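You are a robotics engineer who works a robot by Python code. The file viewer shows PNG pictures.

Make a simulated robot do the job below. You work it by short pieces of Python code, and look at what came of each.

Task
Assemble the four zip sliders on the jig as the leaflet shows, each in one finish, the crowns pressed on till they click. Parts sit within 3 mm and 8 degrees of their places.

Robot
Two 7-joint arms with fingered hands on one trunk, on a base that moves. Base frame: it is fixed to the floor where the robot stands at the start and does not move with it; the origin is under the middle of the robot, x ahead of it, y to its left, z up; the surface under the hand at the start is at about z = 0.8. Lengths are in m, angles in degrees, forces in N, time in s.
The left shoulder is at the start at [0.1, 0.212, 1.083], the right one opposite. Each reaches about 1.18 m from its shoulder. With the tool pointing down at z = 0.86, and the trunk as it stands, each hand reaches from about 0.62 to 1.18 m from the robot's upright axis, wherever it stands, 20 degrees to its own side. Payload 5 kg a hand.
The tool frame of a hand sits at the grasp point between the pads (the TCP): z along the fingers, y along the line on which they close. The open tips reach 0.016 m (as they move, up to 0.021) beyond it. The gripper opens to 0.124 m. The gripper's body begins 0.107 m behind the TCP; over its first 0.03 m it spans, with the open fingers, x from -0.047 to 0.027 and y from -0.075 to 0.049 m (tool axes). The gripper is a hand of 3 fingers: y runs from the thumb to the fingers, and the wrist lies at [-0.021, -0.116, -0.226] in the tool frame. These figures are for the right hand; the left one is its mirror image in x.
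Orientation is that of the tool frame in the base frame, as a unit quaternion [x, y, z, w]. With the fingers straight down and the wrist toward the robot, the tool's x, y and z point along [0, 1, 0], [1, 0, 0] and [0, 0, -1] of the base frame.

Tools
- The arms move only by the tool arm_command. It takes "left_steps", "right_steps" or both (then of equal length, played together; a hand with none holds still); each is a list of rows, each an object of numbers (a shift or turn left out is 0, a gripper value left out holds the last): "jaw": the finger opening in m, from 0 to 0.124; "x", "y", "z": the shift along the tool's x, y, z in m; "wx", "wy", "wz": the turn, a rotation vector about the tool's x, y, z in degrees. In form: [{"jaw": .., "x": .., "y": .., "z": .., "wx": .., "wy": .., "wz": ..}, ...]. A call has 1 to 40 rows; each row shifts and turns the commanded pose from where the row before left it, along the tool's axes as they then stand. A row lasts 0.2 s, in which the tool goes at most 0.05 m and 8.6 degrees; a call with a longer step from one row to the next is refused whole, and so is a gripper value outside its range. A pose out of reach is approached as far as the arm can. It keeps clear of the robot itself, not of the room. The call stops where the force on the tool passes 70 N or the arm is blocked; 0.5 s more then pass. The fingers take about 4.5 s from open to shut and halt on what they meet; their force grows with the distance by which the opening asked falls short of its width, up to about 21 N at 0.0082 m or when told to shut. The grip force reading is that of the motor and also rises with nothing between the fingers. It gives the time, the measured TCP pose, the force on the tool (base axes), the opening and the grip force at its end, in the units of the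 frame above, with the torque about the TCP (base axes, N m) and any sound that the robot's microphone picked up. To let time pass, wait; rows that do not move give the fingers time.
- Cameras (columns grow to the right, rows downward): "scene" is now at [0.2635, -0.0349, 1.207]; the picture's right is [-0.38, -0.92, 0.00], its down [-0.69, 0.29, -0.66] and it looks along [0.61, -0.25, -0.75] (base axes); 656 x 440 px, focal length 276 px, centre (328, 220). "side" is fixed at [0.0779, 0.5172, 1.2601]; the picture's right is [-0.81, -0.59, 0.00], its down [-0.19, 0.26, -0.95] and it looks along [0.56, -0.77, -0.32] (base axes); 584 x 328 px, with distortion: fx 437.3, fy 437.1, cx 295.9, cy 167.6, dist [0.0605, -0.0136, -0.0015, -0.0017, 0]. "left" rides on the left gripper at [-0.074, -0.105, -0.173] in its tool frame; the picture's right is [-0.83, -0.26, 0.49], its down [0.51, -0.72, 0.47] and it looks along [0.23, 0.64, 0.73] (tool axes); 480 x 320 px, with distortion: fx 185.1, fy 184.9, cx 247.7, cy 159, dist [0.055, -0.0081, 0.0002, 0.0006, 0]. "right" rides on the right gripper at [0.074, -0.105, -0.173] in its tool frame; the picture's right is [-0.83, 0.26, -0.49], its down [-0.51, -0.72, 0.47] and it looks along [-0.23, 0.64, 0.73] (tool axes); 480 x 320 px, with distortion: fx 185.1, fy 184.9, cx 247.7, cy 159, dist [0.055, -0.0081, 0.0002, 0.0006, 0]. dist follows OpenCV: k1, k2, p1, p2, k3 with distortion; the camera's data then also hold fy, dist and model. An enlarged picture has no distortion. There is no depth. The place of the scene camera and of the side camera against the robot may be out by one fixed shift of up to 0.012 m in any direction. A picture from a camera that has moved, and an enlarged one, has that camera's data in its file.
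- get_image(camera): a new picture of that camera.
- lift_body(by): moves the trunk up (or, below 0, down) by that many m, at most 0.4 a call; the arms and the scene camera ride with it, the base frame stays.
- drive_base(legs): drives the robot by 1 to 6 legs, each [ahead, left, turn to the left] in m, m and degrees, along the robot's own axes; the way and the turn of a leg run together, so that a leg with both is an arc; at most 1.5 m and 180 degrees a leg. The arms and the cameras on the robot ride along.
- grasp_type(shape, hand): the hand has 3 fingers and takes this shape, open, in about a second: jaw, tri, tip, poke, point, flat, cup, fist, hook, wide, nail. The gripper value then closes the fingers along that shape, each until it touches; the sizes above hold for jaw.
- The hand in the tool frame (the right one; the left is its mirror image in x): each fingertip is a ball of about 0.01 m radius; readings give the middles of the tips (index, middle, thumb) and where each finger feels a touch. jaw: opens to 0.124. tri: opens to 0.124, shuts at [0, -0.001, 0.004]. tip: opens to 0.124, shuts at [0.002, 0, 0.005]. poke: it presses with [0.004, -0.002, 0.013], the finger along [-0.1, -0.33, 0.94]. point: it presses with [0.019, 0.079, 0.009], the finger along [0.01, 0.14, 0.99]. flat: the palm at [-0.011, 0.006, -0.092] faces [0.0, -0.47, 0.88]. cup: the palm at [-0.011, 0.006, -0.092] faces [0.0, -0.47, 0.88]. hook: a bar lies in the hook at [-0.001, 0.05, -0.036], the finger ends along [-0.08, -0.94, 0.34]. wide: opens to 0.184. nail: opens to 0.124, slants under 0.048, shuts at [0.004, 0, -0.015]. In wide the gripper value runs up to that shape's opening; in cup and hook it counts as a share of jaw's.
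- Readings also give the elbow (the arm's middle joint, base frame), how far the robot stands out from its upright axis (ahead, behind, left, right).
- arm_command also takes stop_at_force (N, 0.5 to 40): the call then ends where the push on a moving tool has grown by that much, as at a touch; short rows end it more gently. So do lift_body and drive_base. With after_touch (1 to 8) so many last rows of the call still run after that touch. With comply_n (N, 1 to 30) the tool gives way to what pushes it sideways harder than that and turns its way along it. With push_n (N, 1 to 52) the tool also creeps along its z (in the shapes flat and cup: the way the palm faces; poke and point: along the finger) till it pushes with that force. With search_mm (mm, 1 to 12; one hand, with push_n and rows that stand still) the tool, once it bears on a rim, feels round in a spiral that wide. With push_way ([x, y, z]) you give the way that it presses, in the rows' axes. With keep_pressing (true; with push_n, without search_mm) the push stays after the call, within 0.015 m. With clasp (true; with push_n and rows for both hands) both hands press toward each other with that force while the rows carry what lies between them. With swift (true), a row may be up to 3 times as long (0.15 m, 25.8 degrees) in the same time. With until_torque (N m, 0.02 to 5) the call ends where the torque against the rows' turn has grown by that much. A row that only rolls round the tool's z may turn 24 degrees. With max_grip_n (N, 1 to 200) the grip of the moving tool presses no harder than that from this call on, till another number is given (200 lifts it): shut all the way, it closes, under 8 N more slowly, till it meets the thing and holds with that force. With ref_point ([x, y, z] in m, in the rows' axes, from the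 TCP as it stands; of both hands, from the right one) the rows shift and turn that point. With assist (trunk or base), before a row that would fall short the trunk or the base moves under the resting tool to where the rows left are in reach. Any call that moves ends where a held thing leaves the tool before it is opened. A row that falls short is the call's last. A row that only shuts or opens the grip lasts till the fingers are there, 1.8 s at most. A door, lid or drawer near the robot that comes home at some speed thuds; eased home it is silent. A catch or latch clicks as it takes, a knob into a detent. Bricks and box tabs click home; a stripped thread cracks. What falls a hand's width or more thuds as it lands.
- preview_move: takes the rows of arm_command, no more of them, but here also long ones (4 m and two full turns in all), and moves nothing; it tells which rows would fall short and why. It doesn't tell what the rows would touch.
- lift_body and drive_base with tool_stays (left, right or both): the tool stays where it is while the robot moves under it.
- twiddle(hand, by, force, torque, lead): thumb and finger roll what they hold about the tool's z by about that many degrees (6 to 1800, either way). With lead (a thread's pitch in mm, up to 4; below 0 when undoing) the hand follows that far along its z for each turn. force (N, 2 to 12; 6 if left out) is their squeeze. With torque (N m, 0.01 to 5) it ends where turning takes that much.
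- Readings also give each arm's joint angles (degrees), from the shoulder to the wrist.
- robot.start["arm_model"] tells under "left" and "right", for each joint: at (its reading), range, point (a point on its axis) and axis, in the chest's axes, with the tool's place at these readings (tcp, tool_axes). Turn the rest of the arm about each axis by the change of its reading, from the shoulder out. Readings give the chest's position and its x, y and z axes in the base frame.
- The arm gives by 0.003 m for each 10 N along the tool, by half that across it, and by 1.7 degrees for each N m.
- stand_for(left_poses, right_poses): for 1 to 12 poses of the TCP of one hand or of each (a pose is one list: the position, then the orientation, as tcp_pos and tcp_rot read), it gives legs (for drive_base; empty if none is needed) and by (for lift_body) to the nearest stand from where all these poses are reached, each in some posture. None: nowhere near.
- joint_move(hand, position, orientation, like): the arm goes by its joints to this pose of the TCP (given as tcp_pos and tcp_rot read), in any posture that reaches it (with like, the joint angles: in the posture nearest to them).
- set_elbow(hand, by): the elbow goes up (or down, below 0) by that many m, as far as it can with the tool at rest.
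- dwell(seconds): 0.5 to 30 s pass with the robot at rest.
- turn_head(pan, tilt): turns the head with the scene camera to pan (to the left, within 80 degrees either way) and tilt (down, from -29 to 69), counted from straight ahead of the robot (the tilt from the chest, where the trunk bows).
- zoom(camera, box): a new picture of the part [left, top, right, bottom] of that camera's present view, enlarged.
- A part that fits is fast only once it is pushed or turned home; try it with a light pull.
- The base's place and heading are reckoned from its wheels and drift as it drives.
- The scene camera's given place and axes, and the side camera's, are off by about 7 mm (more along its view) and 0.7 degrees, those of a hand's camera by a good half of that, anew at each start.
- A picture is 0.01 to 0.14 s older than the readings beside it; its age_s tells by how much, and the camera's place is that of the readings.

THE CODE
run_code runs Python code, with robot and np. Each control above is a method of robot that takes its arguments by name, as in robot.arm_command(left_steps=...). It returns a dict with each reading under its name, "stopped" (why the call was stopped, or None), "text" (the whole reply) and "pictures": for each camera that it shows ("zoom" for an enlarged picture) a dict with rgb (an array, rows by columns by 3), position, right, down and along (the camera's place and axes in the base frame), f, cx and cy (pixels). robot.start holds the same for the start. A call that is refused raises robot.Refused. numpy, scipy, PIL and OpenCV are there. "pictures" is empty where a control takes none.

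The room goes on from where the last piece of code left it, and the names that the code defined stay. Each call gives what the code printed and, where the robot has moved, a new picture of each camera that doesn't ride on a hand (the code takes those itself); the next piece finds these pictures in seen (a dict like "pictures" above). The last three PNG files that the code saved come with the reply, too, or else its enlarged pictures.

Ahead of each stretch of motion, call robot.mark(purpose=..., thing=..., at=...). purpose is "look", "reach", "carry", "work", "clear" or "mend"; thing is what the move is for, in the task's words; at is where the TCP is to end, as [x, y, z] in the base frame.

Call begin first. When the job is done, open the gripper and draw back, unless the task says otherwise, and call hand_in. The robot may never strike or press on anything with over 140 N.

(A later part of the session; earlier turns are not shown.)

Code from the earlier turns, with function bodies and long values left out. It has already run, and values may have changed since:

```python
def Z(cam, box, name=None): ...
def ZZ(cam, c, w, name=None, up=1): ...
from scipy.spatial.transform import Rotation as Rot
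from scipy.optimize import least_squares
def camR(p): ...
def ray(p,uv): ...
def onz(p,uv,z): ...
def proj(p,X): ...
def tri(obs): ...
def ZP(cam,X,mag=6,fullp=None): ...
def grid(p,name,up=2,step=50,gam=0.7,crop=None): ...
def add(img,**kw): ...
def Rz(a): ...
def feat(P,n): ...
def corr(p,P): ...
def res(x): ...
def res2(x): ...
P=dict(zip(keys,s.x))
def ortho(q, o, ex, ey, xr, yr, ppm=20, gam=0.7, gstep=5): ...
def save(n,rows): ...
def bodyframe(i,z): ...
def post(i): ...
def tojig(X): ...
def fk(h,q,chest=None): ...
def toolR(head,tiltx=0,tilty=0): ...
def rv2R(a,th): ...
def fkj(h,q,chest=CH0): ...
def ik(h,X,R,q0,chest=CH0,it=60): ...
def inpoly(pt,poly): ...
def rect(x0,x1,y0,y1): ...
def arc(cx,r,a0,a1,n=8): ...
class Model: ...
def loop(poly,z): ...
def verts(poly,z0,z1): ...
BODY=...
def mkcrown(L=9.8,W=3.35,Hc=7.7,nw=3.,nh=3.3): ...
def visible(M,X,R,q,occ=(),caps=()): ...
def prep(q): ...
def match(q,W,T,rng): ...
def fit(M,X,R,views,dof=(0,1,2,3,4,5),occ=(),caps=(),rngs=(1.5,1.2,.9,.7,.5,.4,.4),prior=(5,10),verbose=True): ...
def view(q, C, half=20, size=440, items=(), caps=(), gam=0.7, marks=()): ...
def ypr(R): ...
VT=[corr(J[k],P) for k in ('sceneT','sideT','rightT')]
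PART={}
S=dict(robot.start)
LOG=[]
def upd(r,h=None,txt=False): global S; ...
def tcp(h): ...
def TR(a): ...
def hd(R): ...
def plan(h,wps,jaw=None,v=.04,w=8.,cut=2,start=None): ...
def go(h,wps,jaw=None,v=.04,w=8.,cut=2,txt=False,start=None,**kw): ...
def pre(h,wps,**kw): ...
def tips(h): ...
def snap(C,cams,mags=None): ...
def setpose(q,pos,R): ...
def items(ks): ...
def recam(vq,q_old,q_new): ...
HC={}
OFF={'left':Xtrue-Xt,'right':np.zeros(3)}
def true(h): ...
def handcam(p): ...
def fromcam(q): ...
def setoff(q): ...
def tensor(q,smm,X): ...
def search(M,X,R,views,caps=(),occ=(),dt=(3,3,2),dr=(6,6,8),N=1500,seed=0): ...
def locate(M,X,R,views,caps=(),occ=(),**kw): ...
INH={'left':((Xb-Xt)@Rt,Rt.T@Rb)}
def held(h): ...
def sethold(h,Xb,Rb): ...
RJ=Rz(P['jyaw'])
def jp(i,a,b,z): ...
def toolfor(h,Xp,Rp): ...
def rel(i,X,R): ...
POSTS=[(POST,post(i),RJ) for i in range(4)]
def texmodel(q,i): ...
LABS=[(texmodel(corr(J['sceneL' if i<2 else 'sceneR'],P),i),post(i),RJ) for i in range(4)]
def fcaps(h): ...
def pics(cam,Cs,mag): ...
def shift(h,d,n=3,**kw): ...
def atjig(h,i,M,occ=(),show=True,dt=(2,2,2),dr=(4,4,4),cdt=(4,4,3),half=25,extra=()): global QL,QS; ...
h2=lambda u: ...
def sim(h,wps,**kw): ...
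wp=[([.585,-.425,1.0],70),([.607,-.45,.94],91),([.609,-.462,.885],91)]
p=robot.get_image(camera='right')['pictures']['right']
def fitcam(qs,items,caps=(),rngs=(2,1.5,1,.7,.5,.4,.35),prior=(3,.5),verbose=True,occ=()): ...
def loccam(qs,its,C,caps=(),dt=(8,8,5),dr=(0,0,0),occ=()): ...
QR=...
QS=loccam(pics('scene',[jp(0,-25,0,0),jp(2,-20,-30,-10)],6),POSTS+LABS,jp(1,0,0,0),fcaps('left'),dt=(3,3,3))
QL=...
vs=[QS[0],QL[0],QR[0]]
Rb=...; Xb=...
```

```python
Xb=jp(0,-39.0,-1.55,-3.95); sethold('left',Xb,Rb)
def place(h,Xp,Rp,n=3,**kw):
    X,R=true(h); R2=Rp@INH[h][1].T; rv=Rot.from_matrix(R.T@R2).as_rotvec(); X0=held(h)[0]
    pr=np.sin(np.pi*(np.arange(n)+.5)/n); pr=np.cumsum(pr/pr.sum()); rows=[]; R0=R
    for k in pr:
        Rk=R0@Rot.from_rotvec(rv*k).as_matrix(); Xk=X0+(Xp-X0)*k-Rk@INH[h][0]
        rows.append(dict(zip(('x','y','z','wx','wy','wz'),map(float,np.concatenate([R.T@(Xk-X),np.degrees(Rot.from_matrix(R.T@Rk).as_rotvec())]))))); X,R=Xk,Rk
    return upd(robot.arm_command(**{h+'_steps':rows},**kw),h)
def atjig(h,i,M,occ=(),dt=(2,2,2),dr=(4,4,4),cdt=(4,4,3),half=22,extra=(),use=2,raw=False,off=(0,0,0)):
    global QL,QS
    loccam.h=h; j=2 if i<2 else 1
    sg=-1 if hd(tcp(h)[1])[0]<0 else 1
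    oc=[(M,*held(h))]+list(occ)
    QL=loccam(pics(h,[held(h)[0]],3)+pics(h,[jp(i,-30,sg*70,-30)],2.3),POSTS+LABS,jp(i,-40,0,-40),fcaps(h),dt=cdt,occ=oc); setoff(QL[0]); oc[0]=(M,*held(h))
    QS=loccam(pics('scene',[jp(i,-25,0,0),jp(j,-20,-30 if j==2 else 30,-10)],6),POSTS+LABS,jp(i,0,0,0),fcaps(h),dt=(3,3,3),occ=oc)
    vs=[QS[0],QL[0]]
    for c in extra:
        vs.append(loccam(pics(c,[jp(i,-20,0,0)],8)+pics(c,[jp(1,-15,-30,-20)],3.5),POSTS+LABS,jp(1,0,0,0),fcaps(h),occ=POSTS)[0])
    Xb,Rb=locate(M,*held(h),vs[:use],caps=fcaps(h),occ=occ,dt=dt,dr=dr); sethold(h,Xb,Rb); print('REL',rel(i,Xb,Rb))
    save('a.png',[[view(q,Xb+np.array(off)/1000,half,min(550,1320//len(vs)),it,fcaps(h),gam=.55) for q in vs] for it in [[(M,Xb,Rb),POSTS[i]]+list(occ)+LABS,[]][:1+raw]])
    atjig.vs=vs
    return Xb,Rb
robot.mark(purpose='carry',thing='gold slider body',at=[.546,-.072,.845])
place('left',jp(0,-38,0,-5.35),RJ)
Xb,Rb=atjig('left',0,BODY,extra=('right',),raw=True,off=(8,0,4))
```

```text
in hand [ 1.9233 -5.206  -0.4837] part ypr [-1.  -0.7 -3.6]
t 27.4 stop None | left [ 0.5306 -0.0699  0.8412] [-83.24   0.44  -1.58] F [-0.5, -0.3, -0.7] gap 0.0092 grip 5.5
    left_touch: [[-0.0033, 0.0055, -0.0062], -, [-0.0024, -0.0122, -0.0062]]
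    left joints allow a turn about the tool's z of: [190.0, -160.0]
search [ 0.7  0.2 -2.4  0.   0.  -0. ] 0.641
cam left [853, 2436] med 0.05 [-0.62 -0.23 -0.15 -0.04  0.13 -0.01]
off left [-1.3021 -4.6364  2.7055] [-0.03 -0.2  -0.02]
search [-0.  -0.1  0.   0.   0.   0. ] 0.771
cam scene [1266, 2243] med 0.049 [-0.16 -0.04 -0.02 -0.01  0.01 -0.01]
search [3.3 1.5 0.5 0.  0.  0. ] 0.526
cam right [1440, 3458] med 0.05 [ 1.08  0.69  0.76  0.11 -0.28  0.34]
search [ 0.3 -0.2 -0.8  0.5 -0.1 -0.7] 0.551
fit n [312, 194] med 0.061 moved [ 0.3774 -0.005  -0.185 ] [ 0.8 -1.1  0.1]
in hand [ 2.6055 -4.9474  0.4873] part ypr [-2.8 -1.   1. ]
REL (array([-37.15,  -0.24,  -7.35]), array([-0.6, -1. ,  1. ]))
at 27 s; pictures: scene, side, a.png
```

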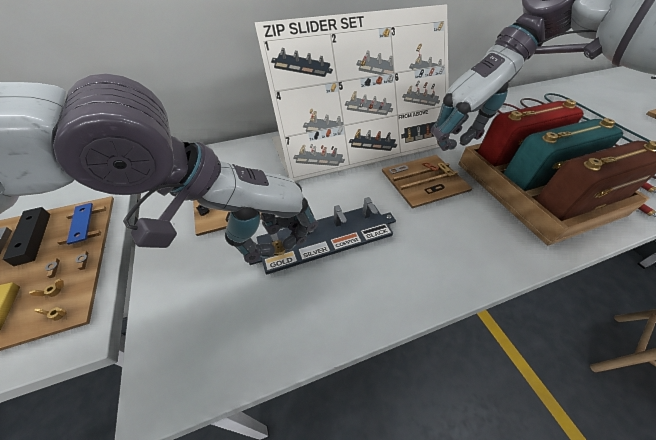

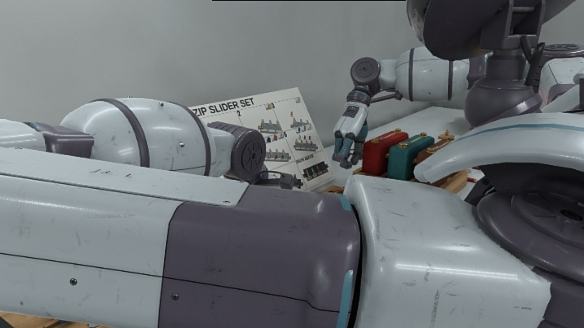

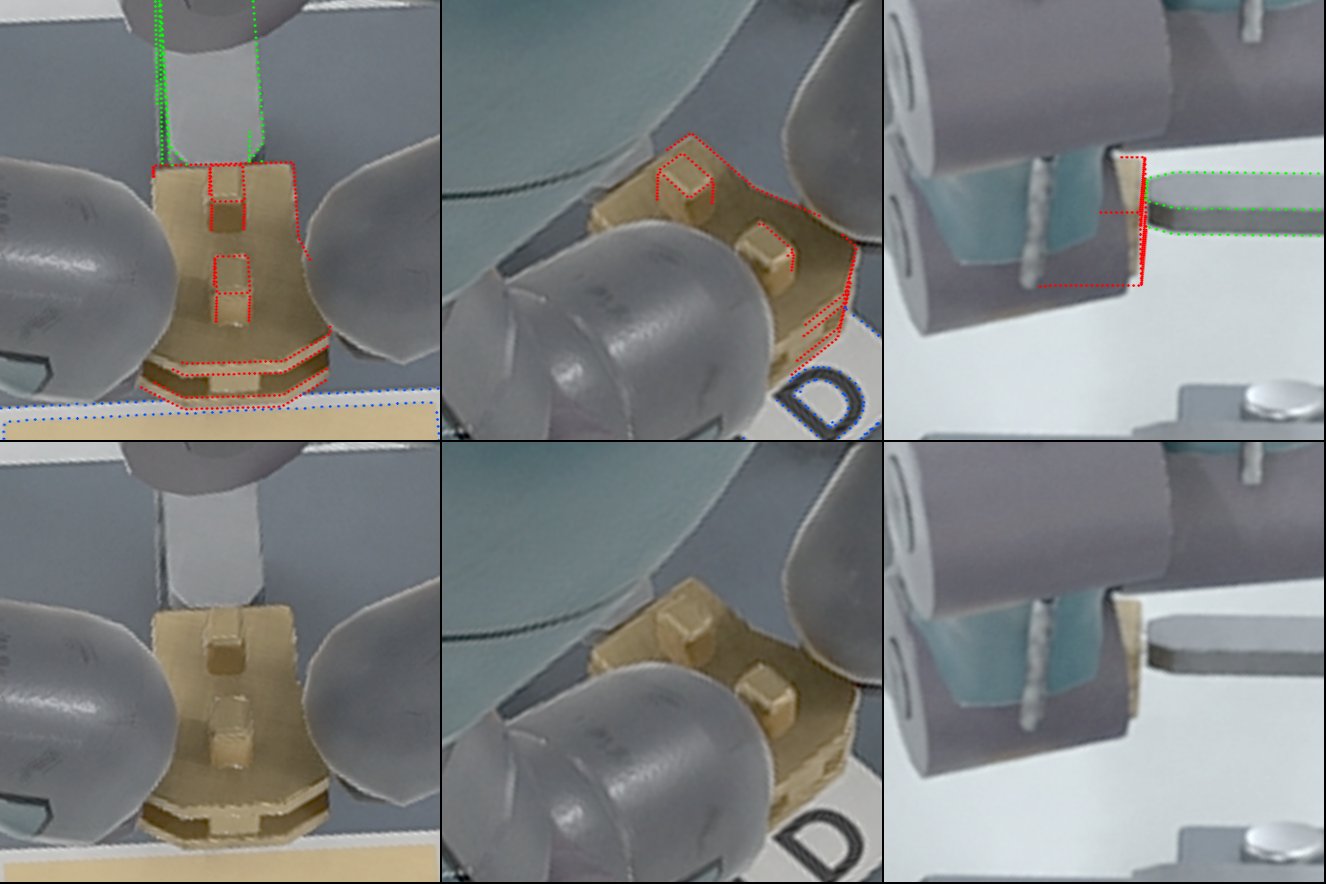

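```python
for s_ in LOG:
    ch=(np.array(s_['chest position']),np.array(s_['chest axes']).T)
    x=fkj('left',s_['left_joint angles'],ch)[0]
    print(s_['t'],s_['left_joint angles'],s_['left_tcp_pos'],((x-s_['left_tcp_pos'])*1000).round(1),s_['chest position'],s_['chest axes'][0][2])
print((fkj('left',S['left_joint angles'])[3][:3]*np.radians(.1)*1000).round(2))
```

```text
0.9 [104.1, 26.6, -27.8, 101.9, 39.8, -115.2, 33.6] [0.8159, 0.181, 1.0663] [-0.6  0.9 -1.1] [0.0828, 0.0007, 1.0939] -0.5927
3.8 [136.9, 22.7, -102.7, 112.2, 68.1, -103.3, 130.8] [0.7001, -0.002, 0.849] [-0.2 -1.5 -1.5] [0.0837, -0.0001, 1.0934] -0.5922
4.3 [136.8, 22.8, -102.6, 112.2, 68.1, -103.3, 130.7] [0.7002, -0.002, 0.8492] [-0.3 -1.1 -2. ] [0.0837, -0.0001, 1.0934] -0.5922
5.8 [138.0, 21.7, -107.4, 112.2, 68.0, -99.4, 133.1] [0.6995, -0.0018, 0.8188] [ 0.3 -1.6 -0.8] [0.0847, -0.0003, 1.0925] -0.5936
7.0 [137.3, 21.5, -107.7, 112.1, 67.3, -99.2, 133.5] [0.6992, -0.0037, 0.8086] [ 0.2 -0.7  0.9] [0.0846, -0.0002, 1.0925] -0.5935
8.0 [136.9, 21.5, -107.8, 112.0, 67.0, -99.1, 133.6] [0.6982, -0.0028, 0.806] [ 1.2 -1.4 -0.9] [0.0846, -0.0003, 1.0925] -0.5936
10.1 [136.9, 21.5, -107.8, 112.0, 67.0, -99.1, 133.6] [0.6983, -0.0028, 0.8065] [ 1.  -1.4 -1.3] [0.0844, -0.0003, 1.0925] -0.5934
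11.3 [138.2, 22.0, -106.1, 112.5, 68.5, -100.5, 132.6] [0.6973, -0.0028, 0.8302] [ 0.8 -1.2 -0.4] [0.0846, -0.0003, 1.0925] -0.5935
15.8 [136.4, 39.5, -103.6, 129.5, 86.3, -40.0, 9.9] [0.522, -0.0729, 0.8436] [-1.2 -1.1  0.1] [0.0828, -0.0004, 1.0937] -0.5929
16.7 [136.3, 39.9, -103.3, 128.7, 87.8, -40.2, 8.2] [0.529, -0.0717, 0.8467] [-1.3  0.7 -1.2] [0.0829, -0.0005, 1.0937] -0.5929
17.6 [136.3, 39.9, -103.3, 128.7, 87.7, -40.2, 8.2] [0.5287, -0.0717, 0.8467] [-0.8  0.7 -1.2] [0.0828, -0.0005, 1.0937] -0.5929
21.8 [136.7, 39.9, -103.5, 128.8, 87.9, -40.0, 8.2] [0.5289, -0.0716, 0.8463] [-1.   0.6 -1.6] [0.0836, -0.0004, 1.0918] -0.5941
26.5 [137.2, 39.8, -104.0, 128.8, 88.0, -39.6, 8.2] [0.5288, -0.0715, 0.8465] [-0.9  0.5 -1.2] [0.0834, -0.0003, 1.092] -0.5939
27.4 [137.9, 38.1, -104.1, 127.4, 90.8, -42.5, 6.3] [0.5306, -0.0699, 0.8412] [-1.5 -0.1  1.6] [0.0835, -0.0008, 1.092] -0.594
[[ 0.41  0.48  0.18 -1.04 -0.35  0.   -0.07]
 [ 0.    0.65 -0.44 -0.04 -0.02 -0.39 -0.04]
 [ 0.75  0.1   0.84 -0.06  0.03  0.2   0.02]]
at 27 s; pictures: none, as the robot has not moved
```

```python
def FK(h): return fkj(h,S[h+'_joint angles'],(np.array(S['chest position']),np.array(S['chest axes']).T))[0]
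f0=FK('left'); shift('left',RJ@np.array([0,.2,1.2])/1000,n=2); print((FK('left')-f0)*1000,S['left_joint angles'])
Xb,Rb=atjig('left',0,BODY,extra=('right',),raw=True,off=(8,0,4))
```

```text
t 27.8 stop None | left [ 0.5303 -0.0688  0.8441] [-83.13   0.55  -1.46] F [0.1, -0.4, 0.7] gap 0.0092 grip 5.0
    left_touch: [[-0.003, 0.006, -0.0063], -, [-0.0019, -0.0118, -0.0049]]
    left joints allow a turn about the tool's z of: [190.0, -160.0]
[0.4034 0.6549 0.6125] [138.0, 38.1, -104.1, 127.4, 90.8, -42.6, 6.3]
search [-0.   0.5  1.4  0.   0.   0. ] 0.646
cam left [868, 2454] med 0.05 [ 0.12  0.72  0.52  0.14 -0.01  0.05]
off left [-1.0338 -5.3679  0.6812] [-0.14 -0.22 -0.11]
search [-0.1 -0.  -0.   0.   0.   0. ] 0.791
cam scene [1263, 2249] med 0.049 [-0.35  0.05  0.07  0.    0.04 -0.  ]
search [3.4 1.1 0.7 0.  0.  0. ] 0.527
cam right [1438, 3458] med 0.049 [ 1.01  0.63  0.65  0.1  -0.26  0.31]
search [-0.3 -0.1  0.2 -0.6  1.6  0.3] 0.569
fit n [311, 195] med 0.066 moved [ 0.2454  0.02   -0.1024] [ 0.5 -0.6 -0.2]
in hand [ 2.5395 -4.9293  0.3893] part ypr [-2.6 -0.2  0.8]
REL (array([-37.25,   0.1 ,  -6.37]), array([-0.5, -0.2,  0.8]))
at 28 s; pictures: scene, side, a.png
```

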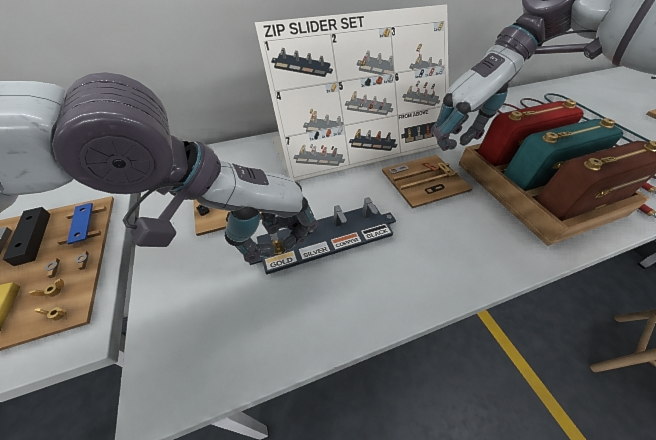

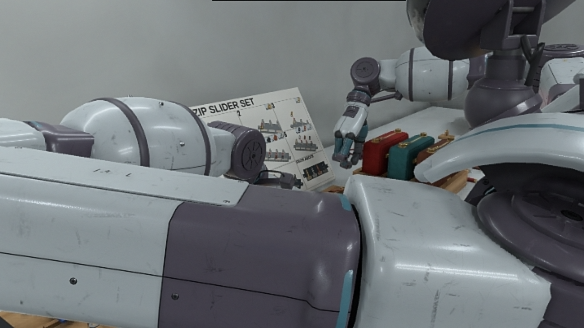

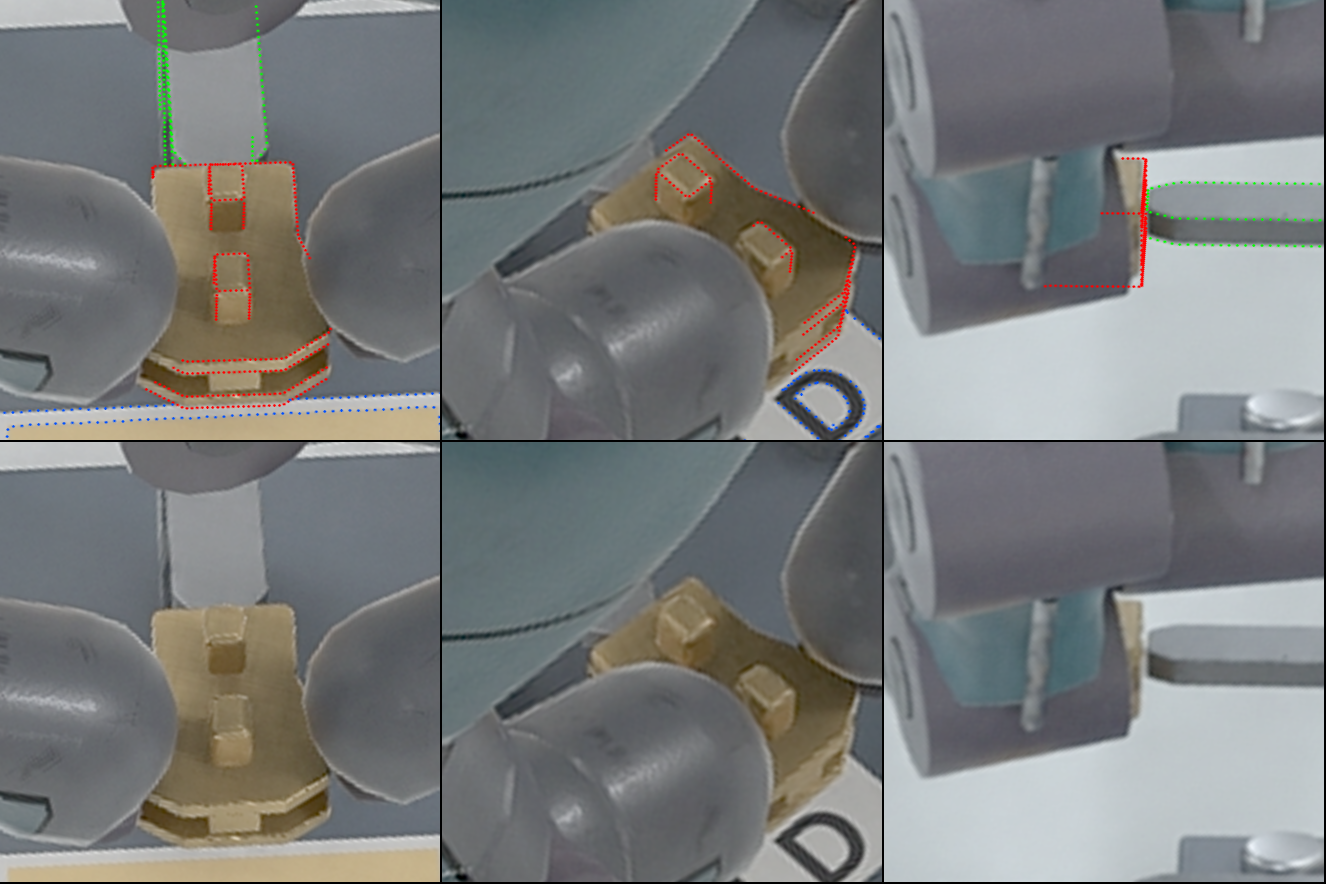

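```python
def steps(h,ds,**kw):
    R=true(h)[1]; f0=FK(h)
    r=upd(robot.arm_command(**{h+'_steps':[dict(zip('xyz',map(float,R.T@RJ@np.array(d)/1000))) for d in ds]},**kw),h); print('fk',((FK(h)-f0)@RJ*1000).round(1)); return r
steps('left',[(.3,0,.45),(.9,0,0),(.9,0,0),(.7,0,0)])
Xb,Rb=atjig('left',0,BODY,extra=('right',),raw=True,off=(8,0,4))
```

```text
t 28.9 stop None | left [ 0.5329 -0.0681  0.8455] [-83.13   0.55  -1.46] F [-0.5, 0.0, 0.7] gap 0.0092 grip 4.8
    left_touch: [[-0.0032, 0.0051, -0.0058], -, [-0.0017, -0.0116, -0.0065]]
    left joints allow a turn about the tool's z of: [190.0, -170.0]
fk [2.1 0.5 1. ]
search [-0.1  0.5  0.4  0.   0.   0. ] 0.672
cam left [960, 2562] med 0.05 [ 0.19 -0.02 -0.07 -0.01 -0.04  0.03]
off left [-0.961  -5.8446  0.3678] [-0.14 -0.27 -0.11]
search [-0.1 -0.   0.   0.   0.   0. ] 0.807
cam scene [1280, 2258] med 0.049 [-0.19  0.02 -0.02  0.    0.02 -0.  ]
search [3.3 1.5 0.5 0.  0.  0. ] 0.519
cam right [1444, 3458] med 0.05 [ 1.05  0.48  0.93  0.1  -0.27  0.32]
search [-0.4 -0.1  0.3 -1.2  0.5 -0.2] 0.545
fit n [310, 195] med 0.061 moved [ 0.4284 -0.0544 -0.438 ] [ 0.7 -0.9  0.5]
in hand [ 2.5735 -4.8225  0.4934] part ypr [-2.3 -0.6  0.3]
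REL (array([-34.54,   0.32,  -5.39]), array([-0.2, -0.6,  0.3]))
at 29 s; pictures: scene, side, a.png
```

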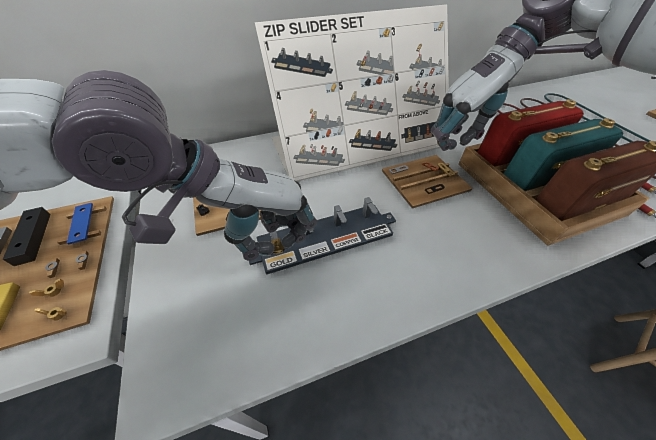

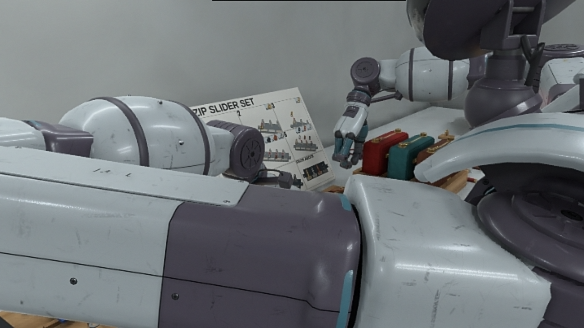

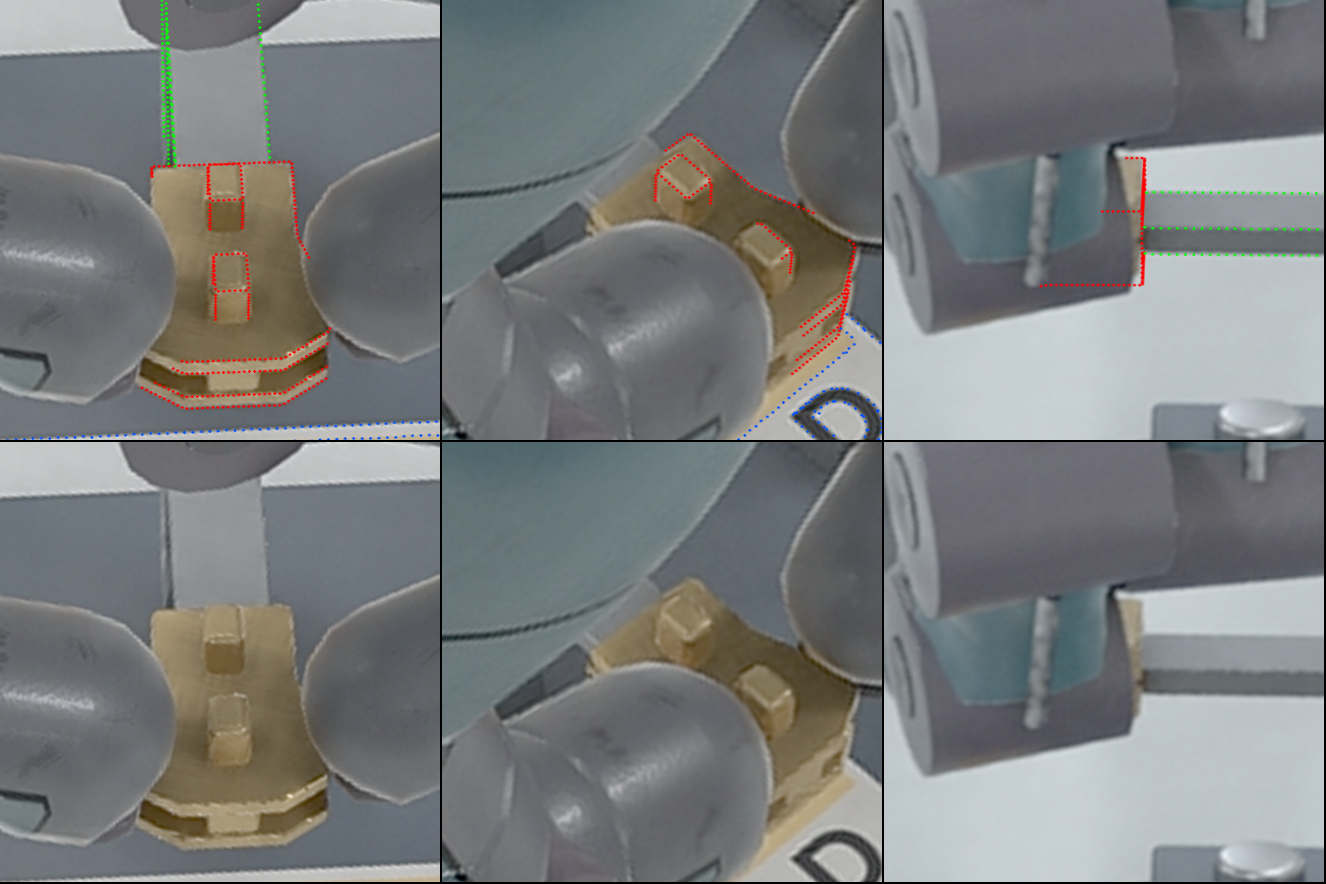

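```python
steps('left',[(1,-.1,-.3),(2,-.1,-.15)]+[(2,0,0)]*5+[(1,0,0),(.6,0,0)],stop_at_force=2.5)
Xb,Rb=atjig('left',0,BODY,extra=('right',),off=(8,0,4))
```

```text
t 31.3 stop stopped in row 9 (left hand): the force on the tool changed by as much as was asked; the commanded pose now lies on the row's line, as far along as the tool got | left [ 0.546  -0.0705  0.8439] [-83.13   0.55  -1.46] F [-0.9, -0.1, 0.8] gap 0.0098 grip 4.7
    left_touch: [[-0.0035, 0.0061, -0.0059], -, [-0.0016, -0.0132, -0.0056]]
    left joints allow a turn about the tool's z of: [190.0, -150.0]
    stopped in row 9 (left hand): the force on the tool changed by as much as was asked; the commanded pose now lies on the row's line, as far along as the tool got
fk [14.3 -1.1 -0.4]
search [-0.8 -1.3 -0.9  0.   0.   0. ] 0.684
cam left [1116, 2880] med 0.05 [-0.05  0.07  0.01  0.01  0.01  0.01]
off left [-0.0922 -4.549   1.2746] [-0.15 -0.26 -0.12]
search [-0.1 -0.   0.   0.   0.   0. ] 0.788
cam scene [1311, 2330] med 0.05 [-0.47  0.07  0.    0.01  0.05 -0.01]
search [3.4 1.2 0.7 0.  0.  0. ] 0.512
cam right [1384, 3403] med 0.049 [ 1.13  0.76  0.56  0.11 -0.29  0.34]
search [-0.3  0.3  0.8  0.9 -0.3 -0.9] 0.533
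fit n [308, 194] med 0.062 moved [ 0.2832  0.1707 -0.0514] [ 0.5 -1.2  0.3]
in hand [ 2.5579 -5.3175 -0.234 ] part ypr [-2.9 -2.1  1.7]
REL (array([-20.62,   0.22,  -5.35]), array([-0.8, -2.1,  1.7]))
at 31 s; pictures: scene, side, a.png
```

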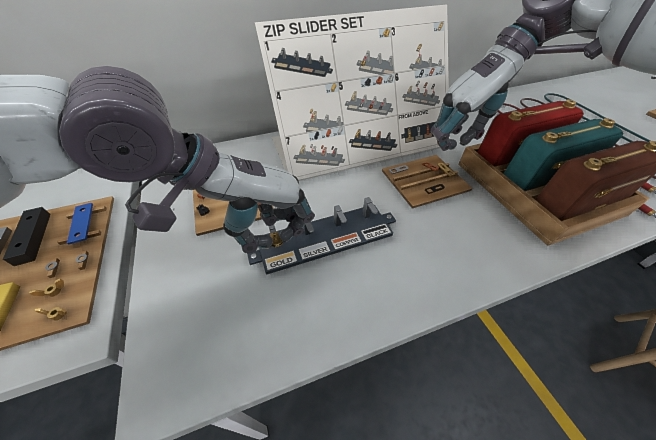

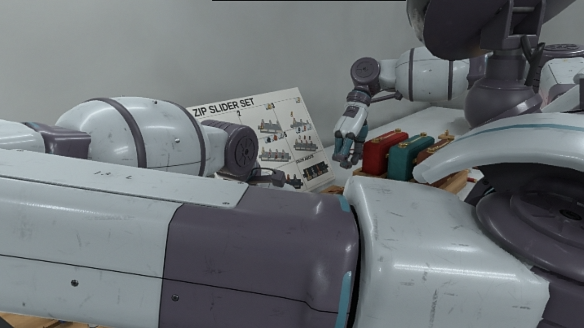

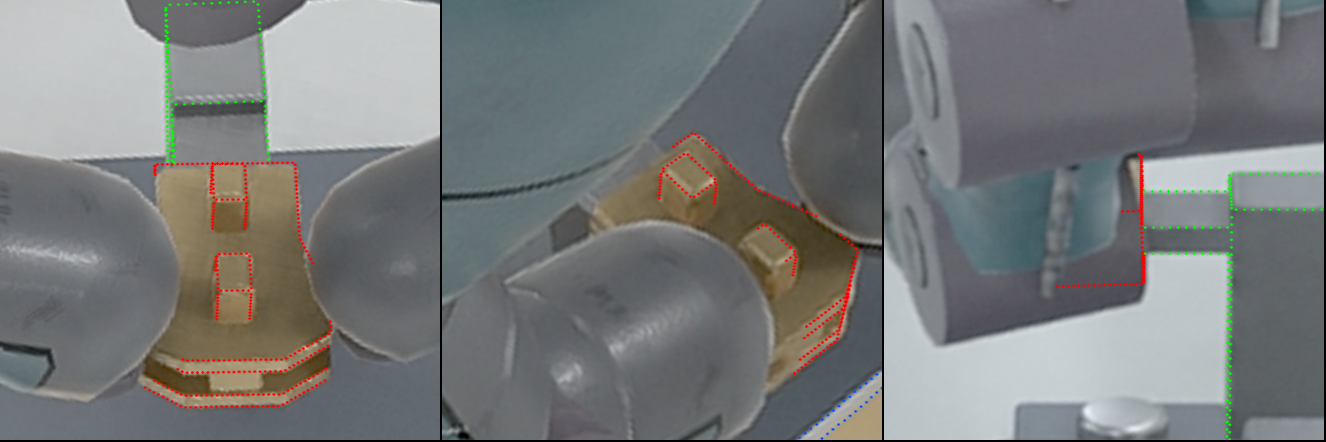

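```python
robot.mark(purpose='clear',thing='gold slider body',at=[.66,.08,.89])
upd(robot.arm_command(left_steps=[{'jaw':.025}]),'left'); print(S['left_fingertips'])
if 'left_touch' not in S['text']:
    Xt,Rt=tcp('left')
    go('left',[(Xt+[0,0,.07],hd(Rt)),([.66,.08,.89],-55)],v=.03)
    loccam.h=None
    QS=loccam(pics('scene',[jp(0,-25,0,0),jp(2,-20,-30,-10)],6),POSTS+LABS,jp(0,0,0,0),dt=(3,3,3))
    Q2=loccam(pics('left',[jp(0,-25,0,0),jp(2,-20,-30,-10)],4),POSTS+LABS,jp(0,0,0,0),dt=(7,7,4)); setoff(Q2[0])
    QR=loccam(pics('right',[jp(0,-20,0,0)],8)+pics('right',[jp(2,-15,-10,-20)],3.5),POSTS+LABS,jp(1,0,0,0),occ=POSTS)
    vs=[QS[0],Q2[0],QR[0]]
    PART['body',0]=locate(BODY,jp(0,-20.5,0,-5.9),RJ,vs); print(rel(0,*PART['body',0]))
    save('a.png',[[view(q,jp(0,-15,0,0),25,440,[(BODY,*PART['body',0]),POSTS[0]],gam=.6) for q in vs]])
```

```text
t 32.9 stop None | left [ 0.546  -0.0705  0.8438] [-83.13   0.55  -1.46] F [-0.1, -0.1, -0.2] gap 0.0253 grip 0.1
    left_mean force: [0.2, -0.1, 0.22]
    right_mean force: [0.08, 0.13, -0.05]
    left joints allow a turn about the tool's z of: [190.0, -150.0]
[[-0.0049, 0.0233, -0.0137], [0.0123, -0.0048, -0.0561], [-0.0032, -0.0231, -0.0168]]
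t 35.6 stop None | left [0.6618 0.0807 0.8889] [-55.2    0.43  -0.23] F [-0.5, -0.5, -0.2] gap 0.0253 grip 0.0
    left joints allow a turn about the tool's z of: [190.0, -150.0]
search [-0.1 -0.   0.1  0.   0.   0. ] 0.762
cam scene [1614, 2398] med 0.049 [-0.88 -0.04 -0.05 -0.    0.1  -0.  ]
search [-0.8  1.8  3.1  0.   0.   0. ] 0.676
cam left [1863, 2223] med 0.05 [-0.8  -1.17 -1.43 -0.22 -0.02  0.15]
off left [ 0.6228 -5.7436 -0.0468] [ 0.12 -0.28 -0.11]
search [3.4 1.5 0.5 0.  0.  0. ] 0.516
cam right [1438, 3458] med 0.05 [ 0.87  0.53  0.89  0.1  -0.24  0.3 ]
search [-0.4 -0.3  0.3 -0.3  0.3 -0.7] 0.634
fit n [425, 425, 441] med 0.057 moved [-0.0286  0.1192 -0.0851] [ 0.6  0.5 -0.3]
(array([-20.91,  -0.18,  -5.69]), array([-1.1,  0.8,  0.3]))
at 36 s; pictures: scene, side, a.png
```

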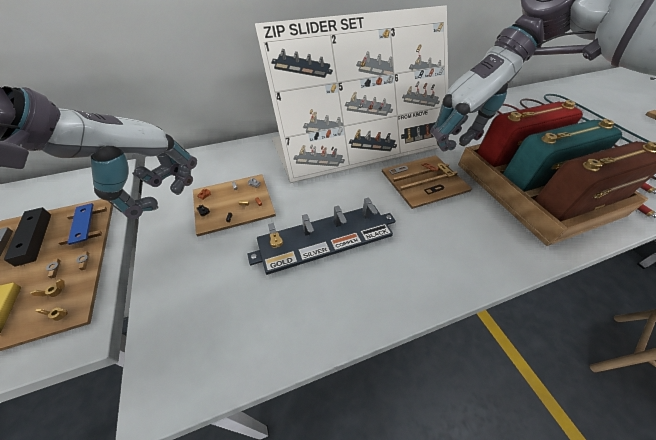

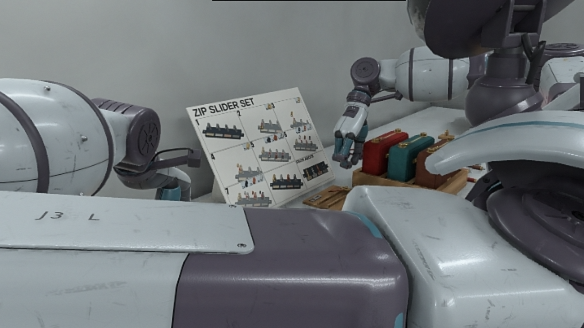

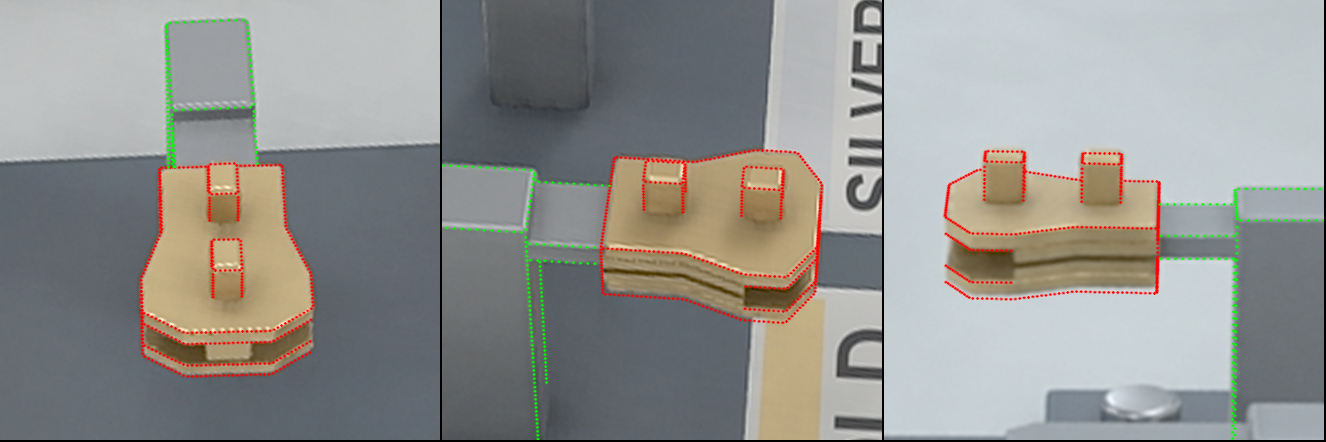

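```python
onT=[('tab',i) for i in range(4)]
BRD=[(Model([],loop(rect(-P[f'b{i}l']*500,P[f'b{i}l']*500,-P[f'b{i}w']*500,P[f'b{i}w']*500),0),3),np.array([P[f'b{i}x'],P[f'b{i}y'],P[f'b{i}z']]),Rz(P[f'b{i}yaw'])) for i in (0,1)]
C=tcp('right')[0]+[0,-.01,.02]
QS=loccam(pics('scene',[C,[.62,-.43,.81],jp(2,-20,-30,-10)],6),POSTS+LABS+items(onT),jp(3,0,0,0),dt=(3,3,3))
QR=loccam(pics('right',[C],2.5)+pics('right',[[.61,-.45,.81],jp(2,-15,-10,-20)],3),POSTS+LABS+items([('tab',0),('tab',3)]),jp(3,0,0,0),fcaps('right'))
QD=pics('side',[C],9)
Q2=loccam(pics('left',[C],7)+pics('left',[jp(2,-20,-30,-10),[.61,-.42,.81]],4),POSTS+LABS+items(onT),jp(3,0,0,0),dt=(3,3,3))
VQ=[];ims=[]
for q in (QS[0],QR[0],QD[0],Q2[0]):
    ims.append(view(q,C,55,660,marks=[(t,.01) for t in tips('right')],gam=.55)); VQ.append(view.vq)
save('a.png',[ims[:2],ims[2:]])
```

```text
search [ 0.1 -0.1 -0.2  0.   0.   0. ] 0.742
cam scene [645, 1426, 2400] med 0.05 [-0.33  0.1   0.29  0.01  0.04  0.  ]
search [ 3.6  2.4 -0.1  0.   0.   0. ] 0.408
cam right [667, 667, 3516] med 0.047 [ 1.44  0.67  0.85  0.1  -0.3   0.33]
search [-0.   0.3  0.2  0.   0.   0. ] 0.684
cam left [734, 2249, 2574] med 0.052 [-0.84  0.03 -0.76 -0.09  0.06 -0.01]
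at 36 s; pictures: a.png
```

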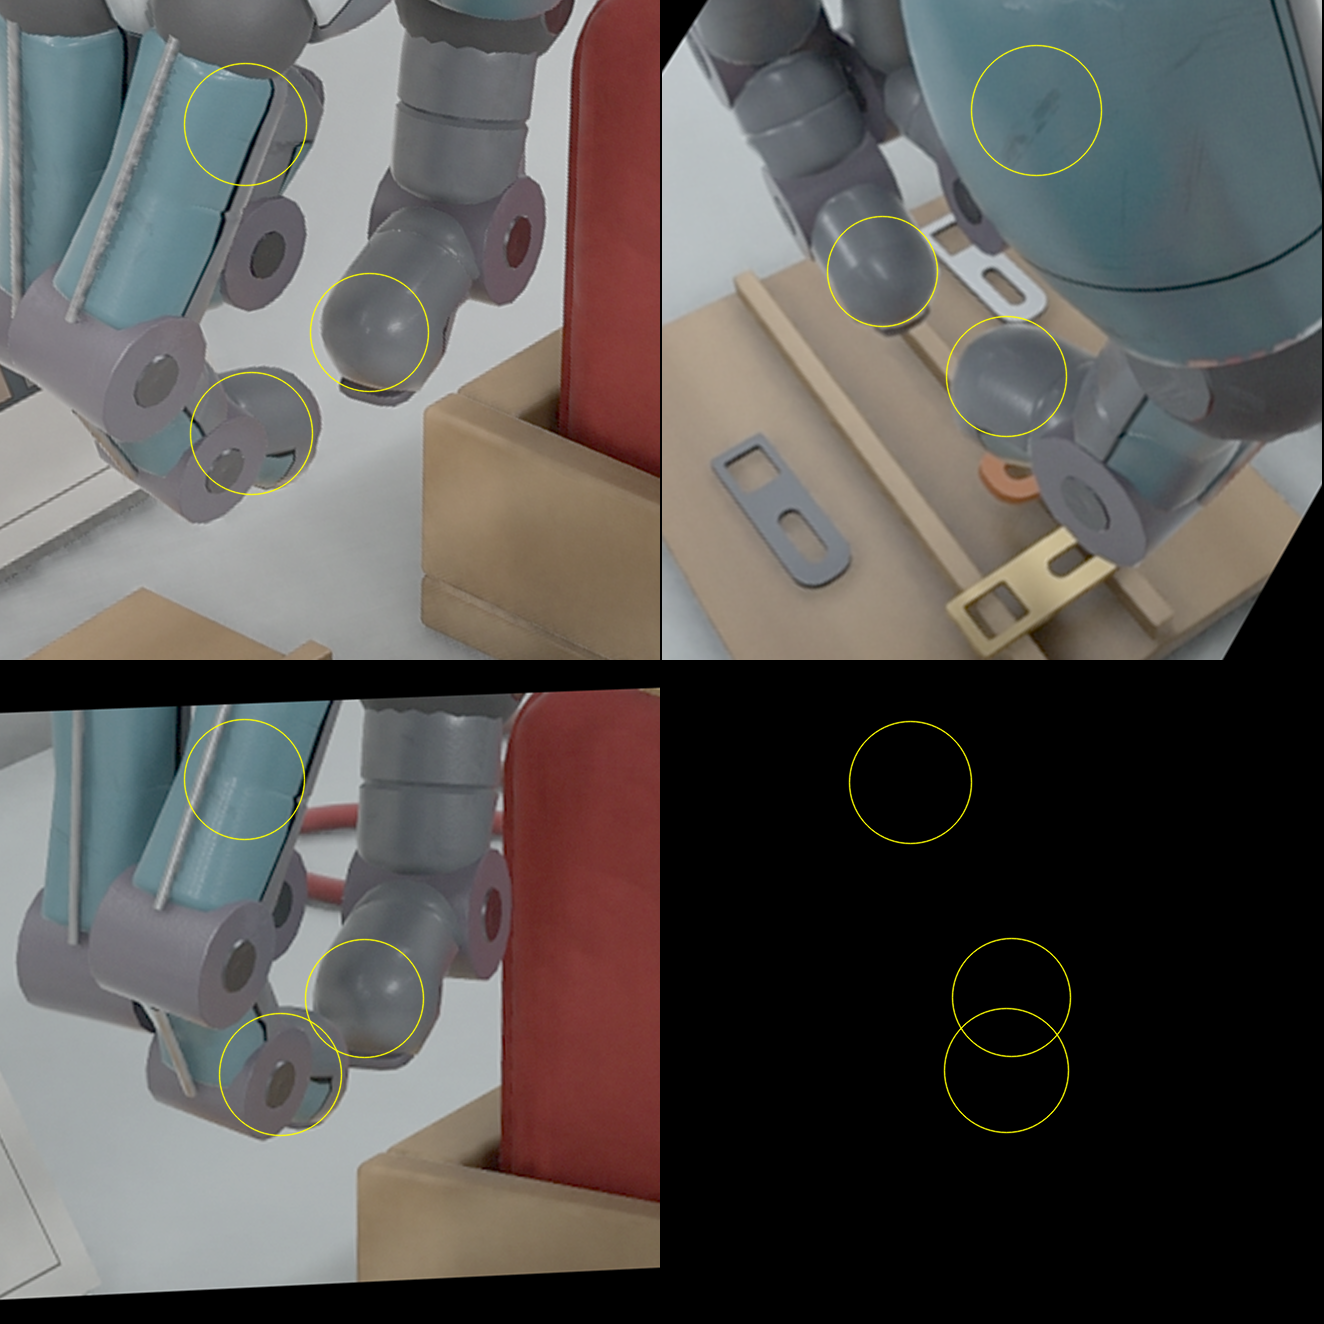

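```python
Xt,Rt=tcp('right'); v0,v1,v2=VQ[:3]
for n,ob in dict(hub=[(v0,(518,243)),(v1,(1087-662,503)),(v2,(492,914-662))],thumbnail=[(v0,(362,398)),(v2,(360,1064-662))],index=[(v0,(264,426)),(v1,(884-662,274))],thumb=[(v0,(381,330)),(v1,(1014-662,384)),(v2,(372,997-662))],pip=[(v0,(155,380)),(v2,(238,965-662))],dip=[(v0,(226,469)),(v2,(282,1083-662)),(v1,(785-662,210))]).items():
    x,e=tri(ob); print(n,x,e,(x-Xt)@Rt*1000)
for z in (.001,.002,.003): print(z,(onz(v1,(906-662,326),Xt[2]+z)-Xt)@Rt*1000,(onz(v0,(362,398),Xt[2]+z)-Xt)@Rt*1000)
print('cam in tool',(QR[0]['position']-Xt)@Rt*1000)
```

```text
hub [ 0.5982 -0.5089  0.9099] [0.4, 0.56, 0.28] [ 11.6029 -47.362  -25.1017]
thumbnail [ 0.6051 -0.4747  0.8919] [0.15, 0.15] [  4.1773 -13.4125  -6.9192]
index [ 0.603  -0.4464  0.9003] [0.25, 0.25] [  5.7086  14.9968 -15.2077]
thumb [ 0.6062 -0.4809  0.902 ] [0.38, 0.46, 0.13] [  3.1192 -19.5322 -17.0383]
pip [ 0.5914 -0.4077  0.9301] [0.06, 0.06] [ 16.5437  54.007  -44.9095]
dip [ 0.5943 -0.4266  0.9048] [0.31, 0.51, 0.82] [ 13.9994  34.9096 -19.6639]
0.001 [ 3.1094 13.0167 -0.9545] [ -1.7098 -21.3856  -1.0817]
0.002 [ 3.5305 12.3004 -1.9582] [ -0.6698 -20.0098  -2.0783]
0.003 [ 3.9516 11.5842 -2.962 ] [  0.3702 -18.634   -3.075 ]
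cam in tool [  75.2615 -109.7109 -172.9365]
at 36 s; pictures: none, as the robot has not moved
```

```python
HC['right']=(camR(QR[0]).T@(Xt-QR[0]['position']),camR(QR[0]).T@Rt)
def rail(a,b,c,d):
    pts=[onz(VT[0],np.array(u)/2,.8156) for u in (a,b,c,d)]; print(np.array(pts)); o=pts[0]
    return (Model([],[((pts[k]-o)*1000,(pts[(k+1)%4]-o)*1000) for k in range(4)],2),o,np.eye(3))
RAIL=[rail((354,540),(1028,355),(1045,370),(367,558)),rail((268,437),(927,263),(942,277),(280,453))]
def atboard(h,C,its,show=True,half=40,cdt=(4,4,3),more=()):
    global QL,QS
    loccam.h=h
    QL=loccam(pics(h,[C],3)+(pics(h,more,2.5) if more else []),its,C,fcaps(h),dt=cdt); setoff(QL[0])
    QS=loccam(pics('scene',[C,jp(1,-20,-30,-10)],6),its+POSTS+LABS,C,fcaps(h),dt=(3,3,3))
    print('TRUE',true(h)[0],hd(true(h)[1]).round(1))
    if show: save('a.png',[[view(q,C+[0,0,.008],half,550,its,fcaps(h),gam=.6) for q in (QS[0],QL[0])]])
G=np.array([.6103,-.4735,.8137])
robot.mark(purpose='reach',thing='gold pull tab',at=G.tolist())
go('right',[(G+[0,.001,.023]-OFF['right'],91.1)],v=.012,stop_at_force=3); print(S['right_elbow'],S['right_joint angles'])
atboard('right',G,items(onT)+RAIL+[BRD[1]]+POSTS[1:]+LABS,more=[jp(3,0,-40,-30)],half=55)
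```

```text
[[ 0.6111 -0.3548  0.8156]
 [ 0.6074 -0.5001  0.8156]
 [ 0.6027 -0.5001  0.8156]
 [ 0.6062 -0.3544  0.8156]]
[[ 0.6411 -0.3554  0.8156]
 [ 0.6374 -0.5006  0.8156]
 [ 0.6328 -0.5004  0.8156]
 [ 0.6364 -0.355   0.8156]]
t 38.3 stop None | right [ 0.6103 -0.4726  0.838 ] [90.92 -0.23 -0.12] F [0.3, -0.3, -0.7] gap 0.0151 grip 0.0
    right joints allow a turn about the tool's z of: [220.0, -110.0]
[0.2018, -0.6769, 1.1125] [153.9, 80.9, -123.3, 98.9, 130.2, -75.1, -81.7]
search [ 0.6 -0.2  1.1  0.   0.   0. ] 0.411
cam right [747, 3531] med 0.044 [ 0.3   0.09 -0.21  0.01 -0.02 -0.13]
off right [-0.37    0.1101 -0.8376] [-0.03 -0.07  0.11]
search [0. 0. 0. 0. 0. 0.] 0.741
cam scene [1625, 5683] med 0.049 [-0.41 -0.07  0.13 -0.01  0.05 -0.  ]
TRUE [ 0.6099 -0.4725  0.8372] [91.  -0.2 -0.2]
at 38 s; pictures: scene, side, a.png
```

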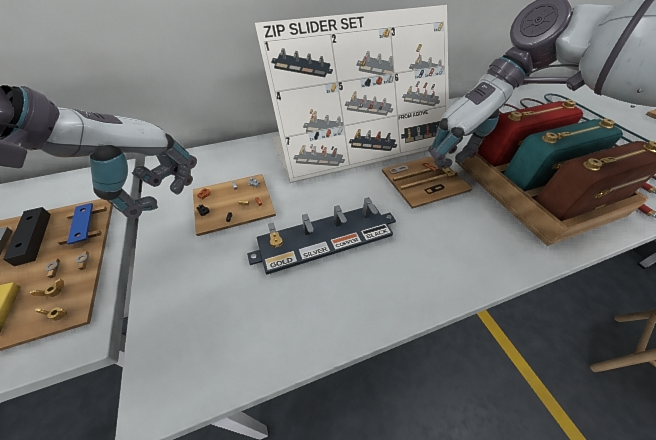

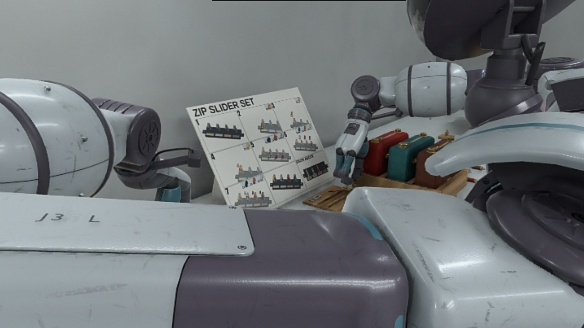

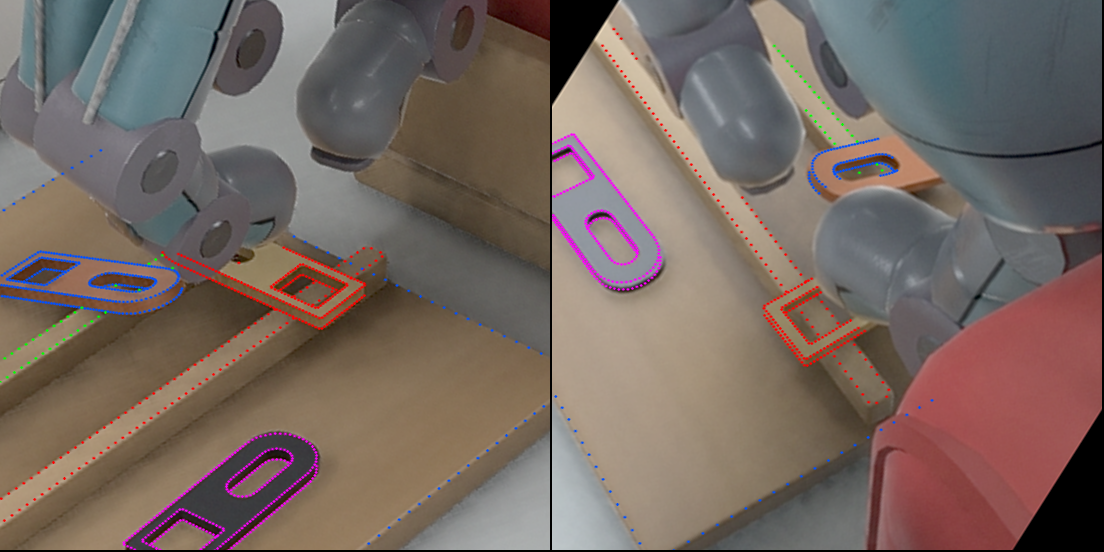

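```python
G=np.array([.6100,-.4738,.8137])
go('right',[(G+[0,0,.002]-OFF['right'],None)],v=.008,stop_at_force=3)
upd(robot.arm_command(right_steps=[{}]*4,push_n=3),'right'); print(S['right_fingertips'])
atboard('right',G,items(onT)+RAIL+[BRD[1]]+POSTS[1:]+LABS,more=[jp(3,0,-40,-30)],half=40)
```

```text
t 40.0 stop None | right [ 0.6102 -0.4735  0.8153] [91.03 -0.11 -0.12] F [-0.2, 0.6, 1.2] gap 0.015 grip 0.0
    right_touch: [-, -, [-0.0002, -0.059, -0.0349]]
    right joints allow a turn about the tool's z of: [220.0, -110.0]
t 41.1 stop None | right [ 0.6093 -0.4724  0.8127] [91.03  0.   -0.23] F [0.5, 0.4, 1.2] gap 0.0151 grip 0.1
    left_mean force: [-0.13, 0.04, 0.04]
    right_mean force: [0.08, 0.27, 0.36]
    right_touch: [-, -, [-0.0016, -0.0592, -0.038]]
    right joints allow a turn about the tool's z of: [220.0, -110.0]
[[0.0048, 0.0167, -0.0141], [-0.0127, -0.0038, -0.0566], [0.0028, -0.0173, -0.0172]]
search [-1.   0.7 -0.8  0.   0.   0. ] 0.406
cam right [499, 3491] med 0.045 [-0.47  0.36  0.16  0.06  0.02  0.19]
off right [ 0.3328 -0.6806 -0.5408] [ 0.07  0.06 -0.  ]
search [-0.  -0.1 -0.1 -0.   0.   0. ] 0.744
cam scene [1342, 5638] med 0.049 [-0.43  0.02  0.16 -0.    0.05 -0.  ]
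TRUE [ 0.6096 -0.4731  0.8122] [91.  -0.1 -0.2]
at 41 s; pictures: scene, side, a.png
```

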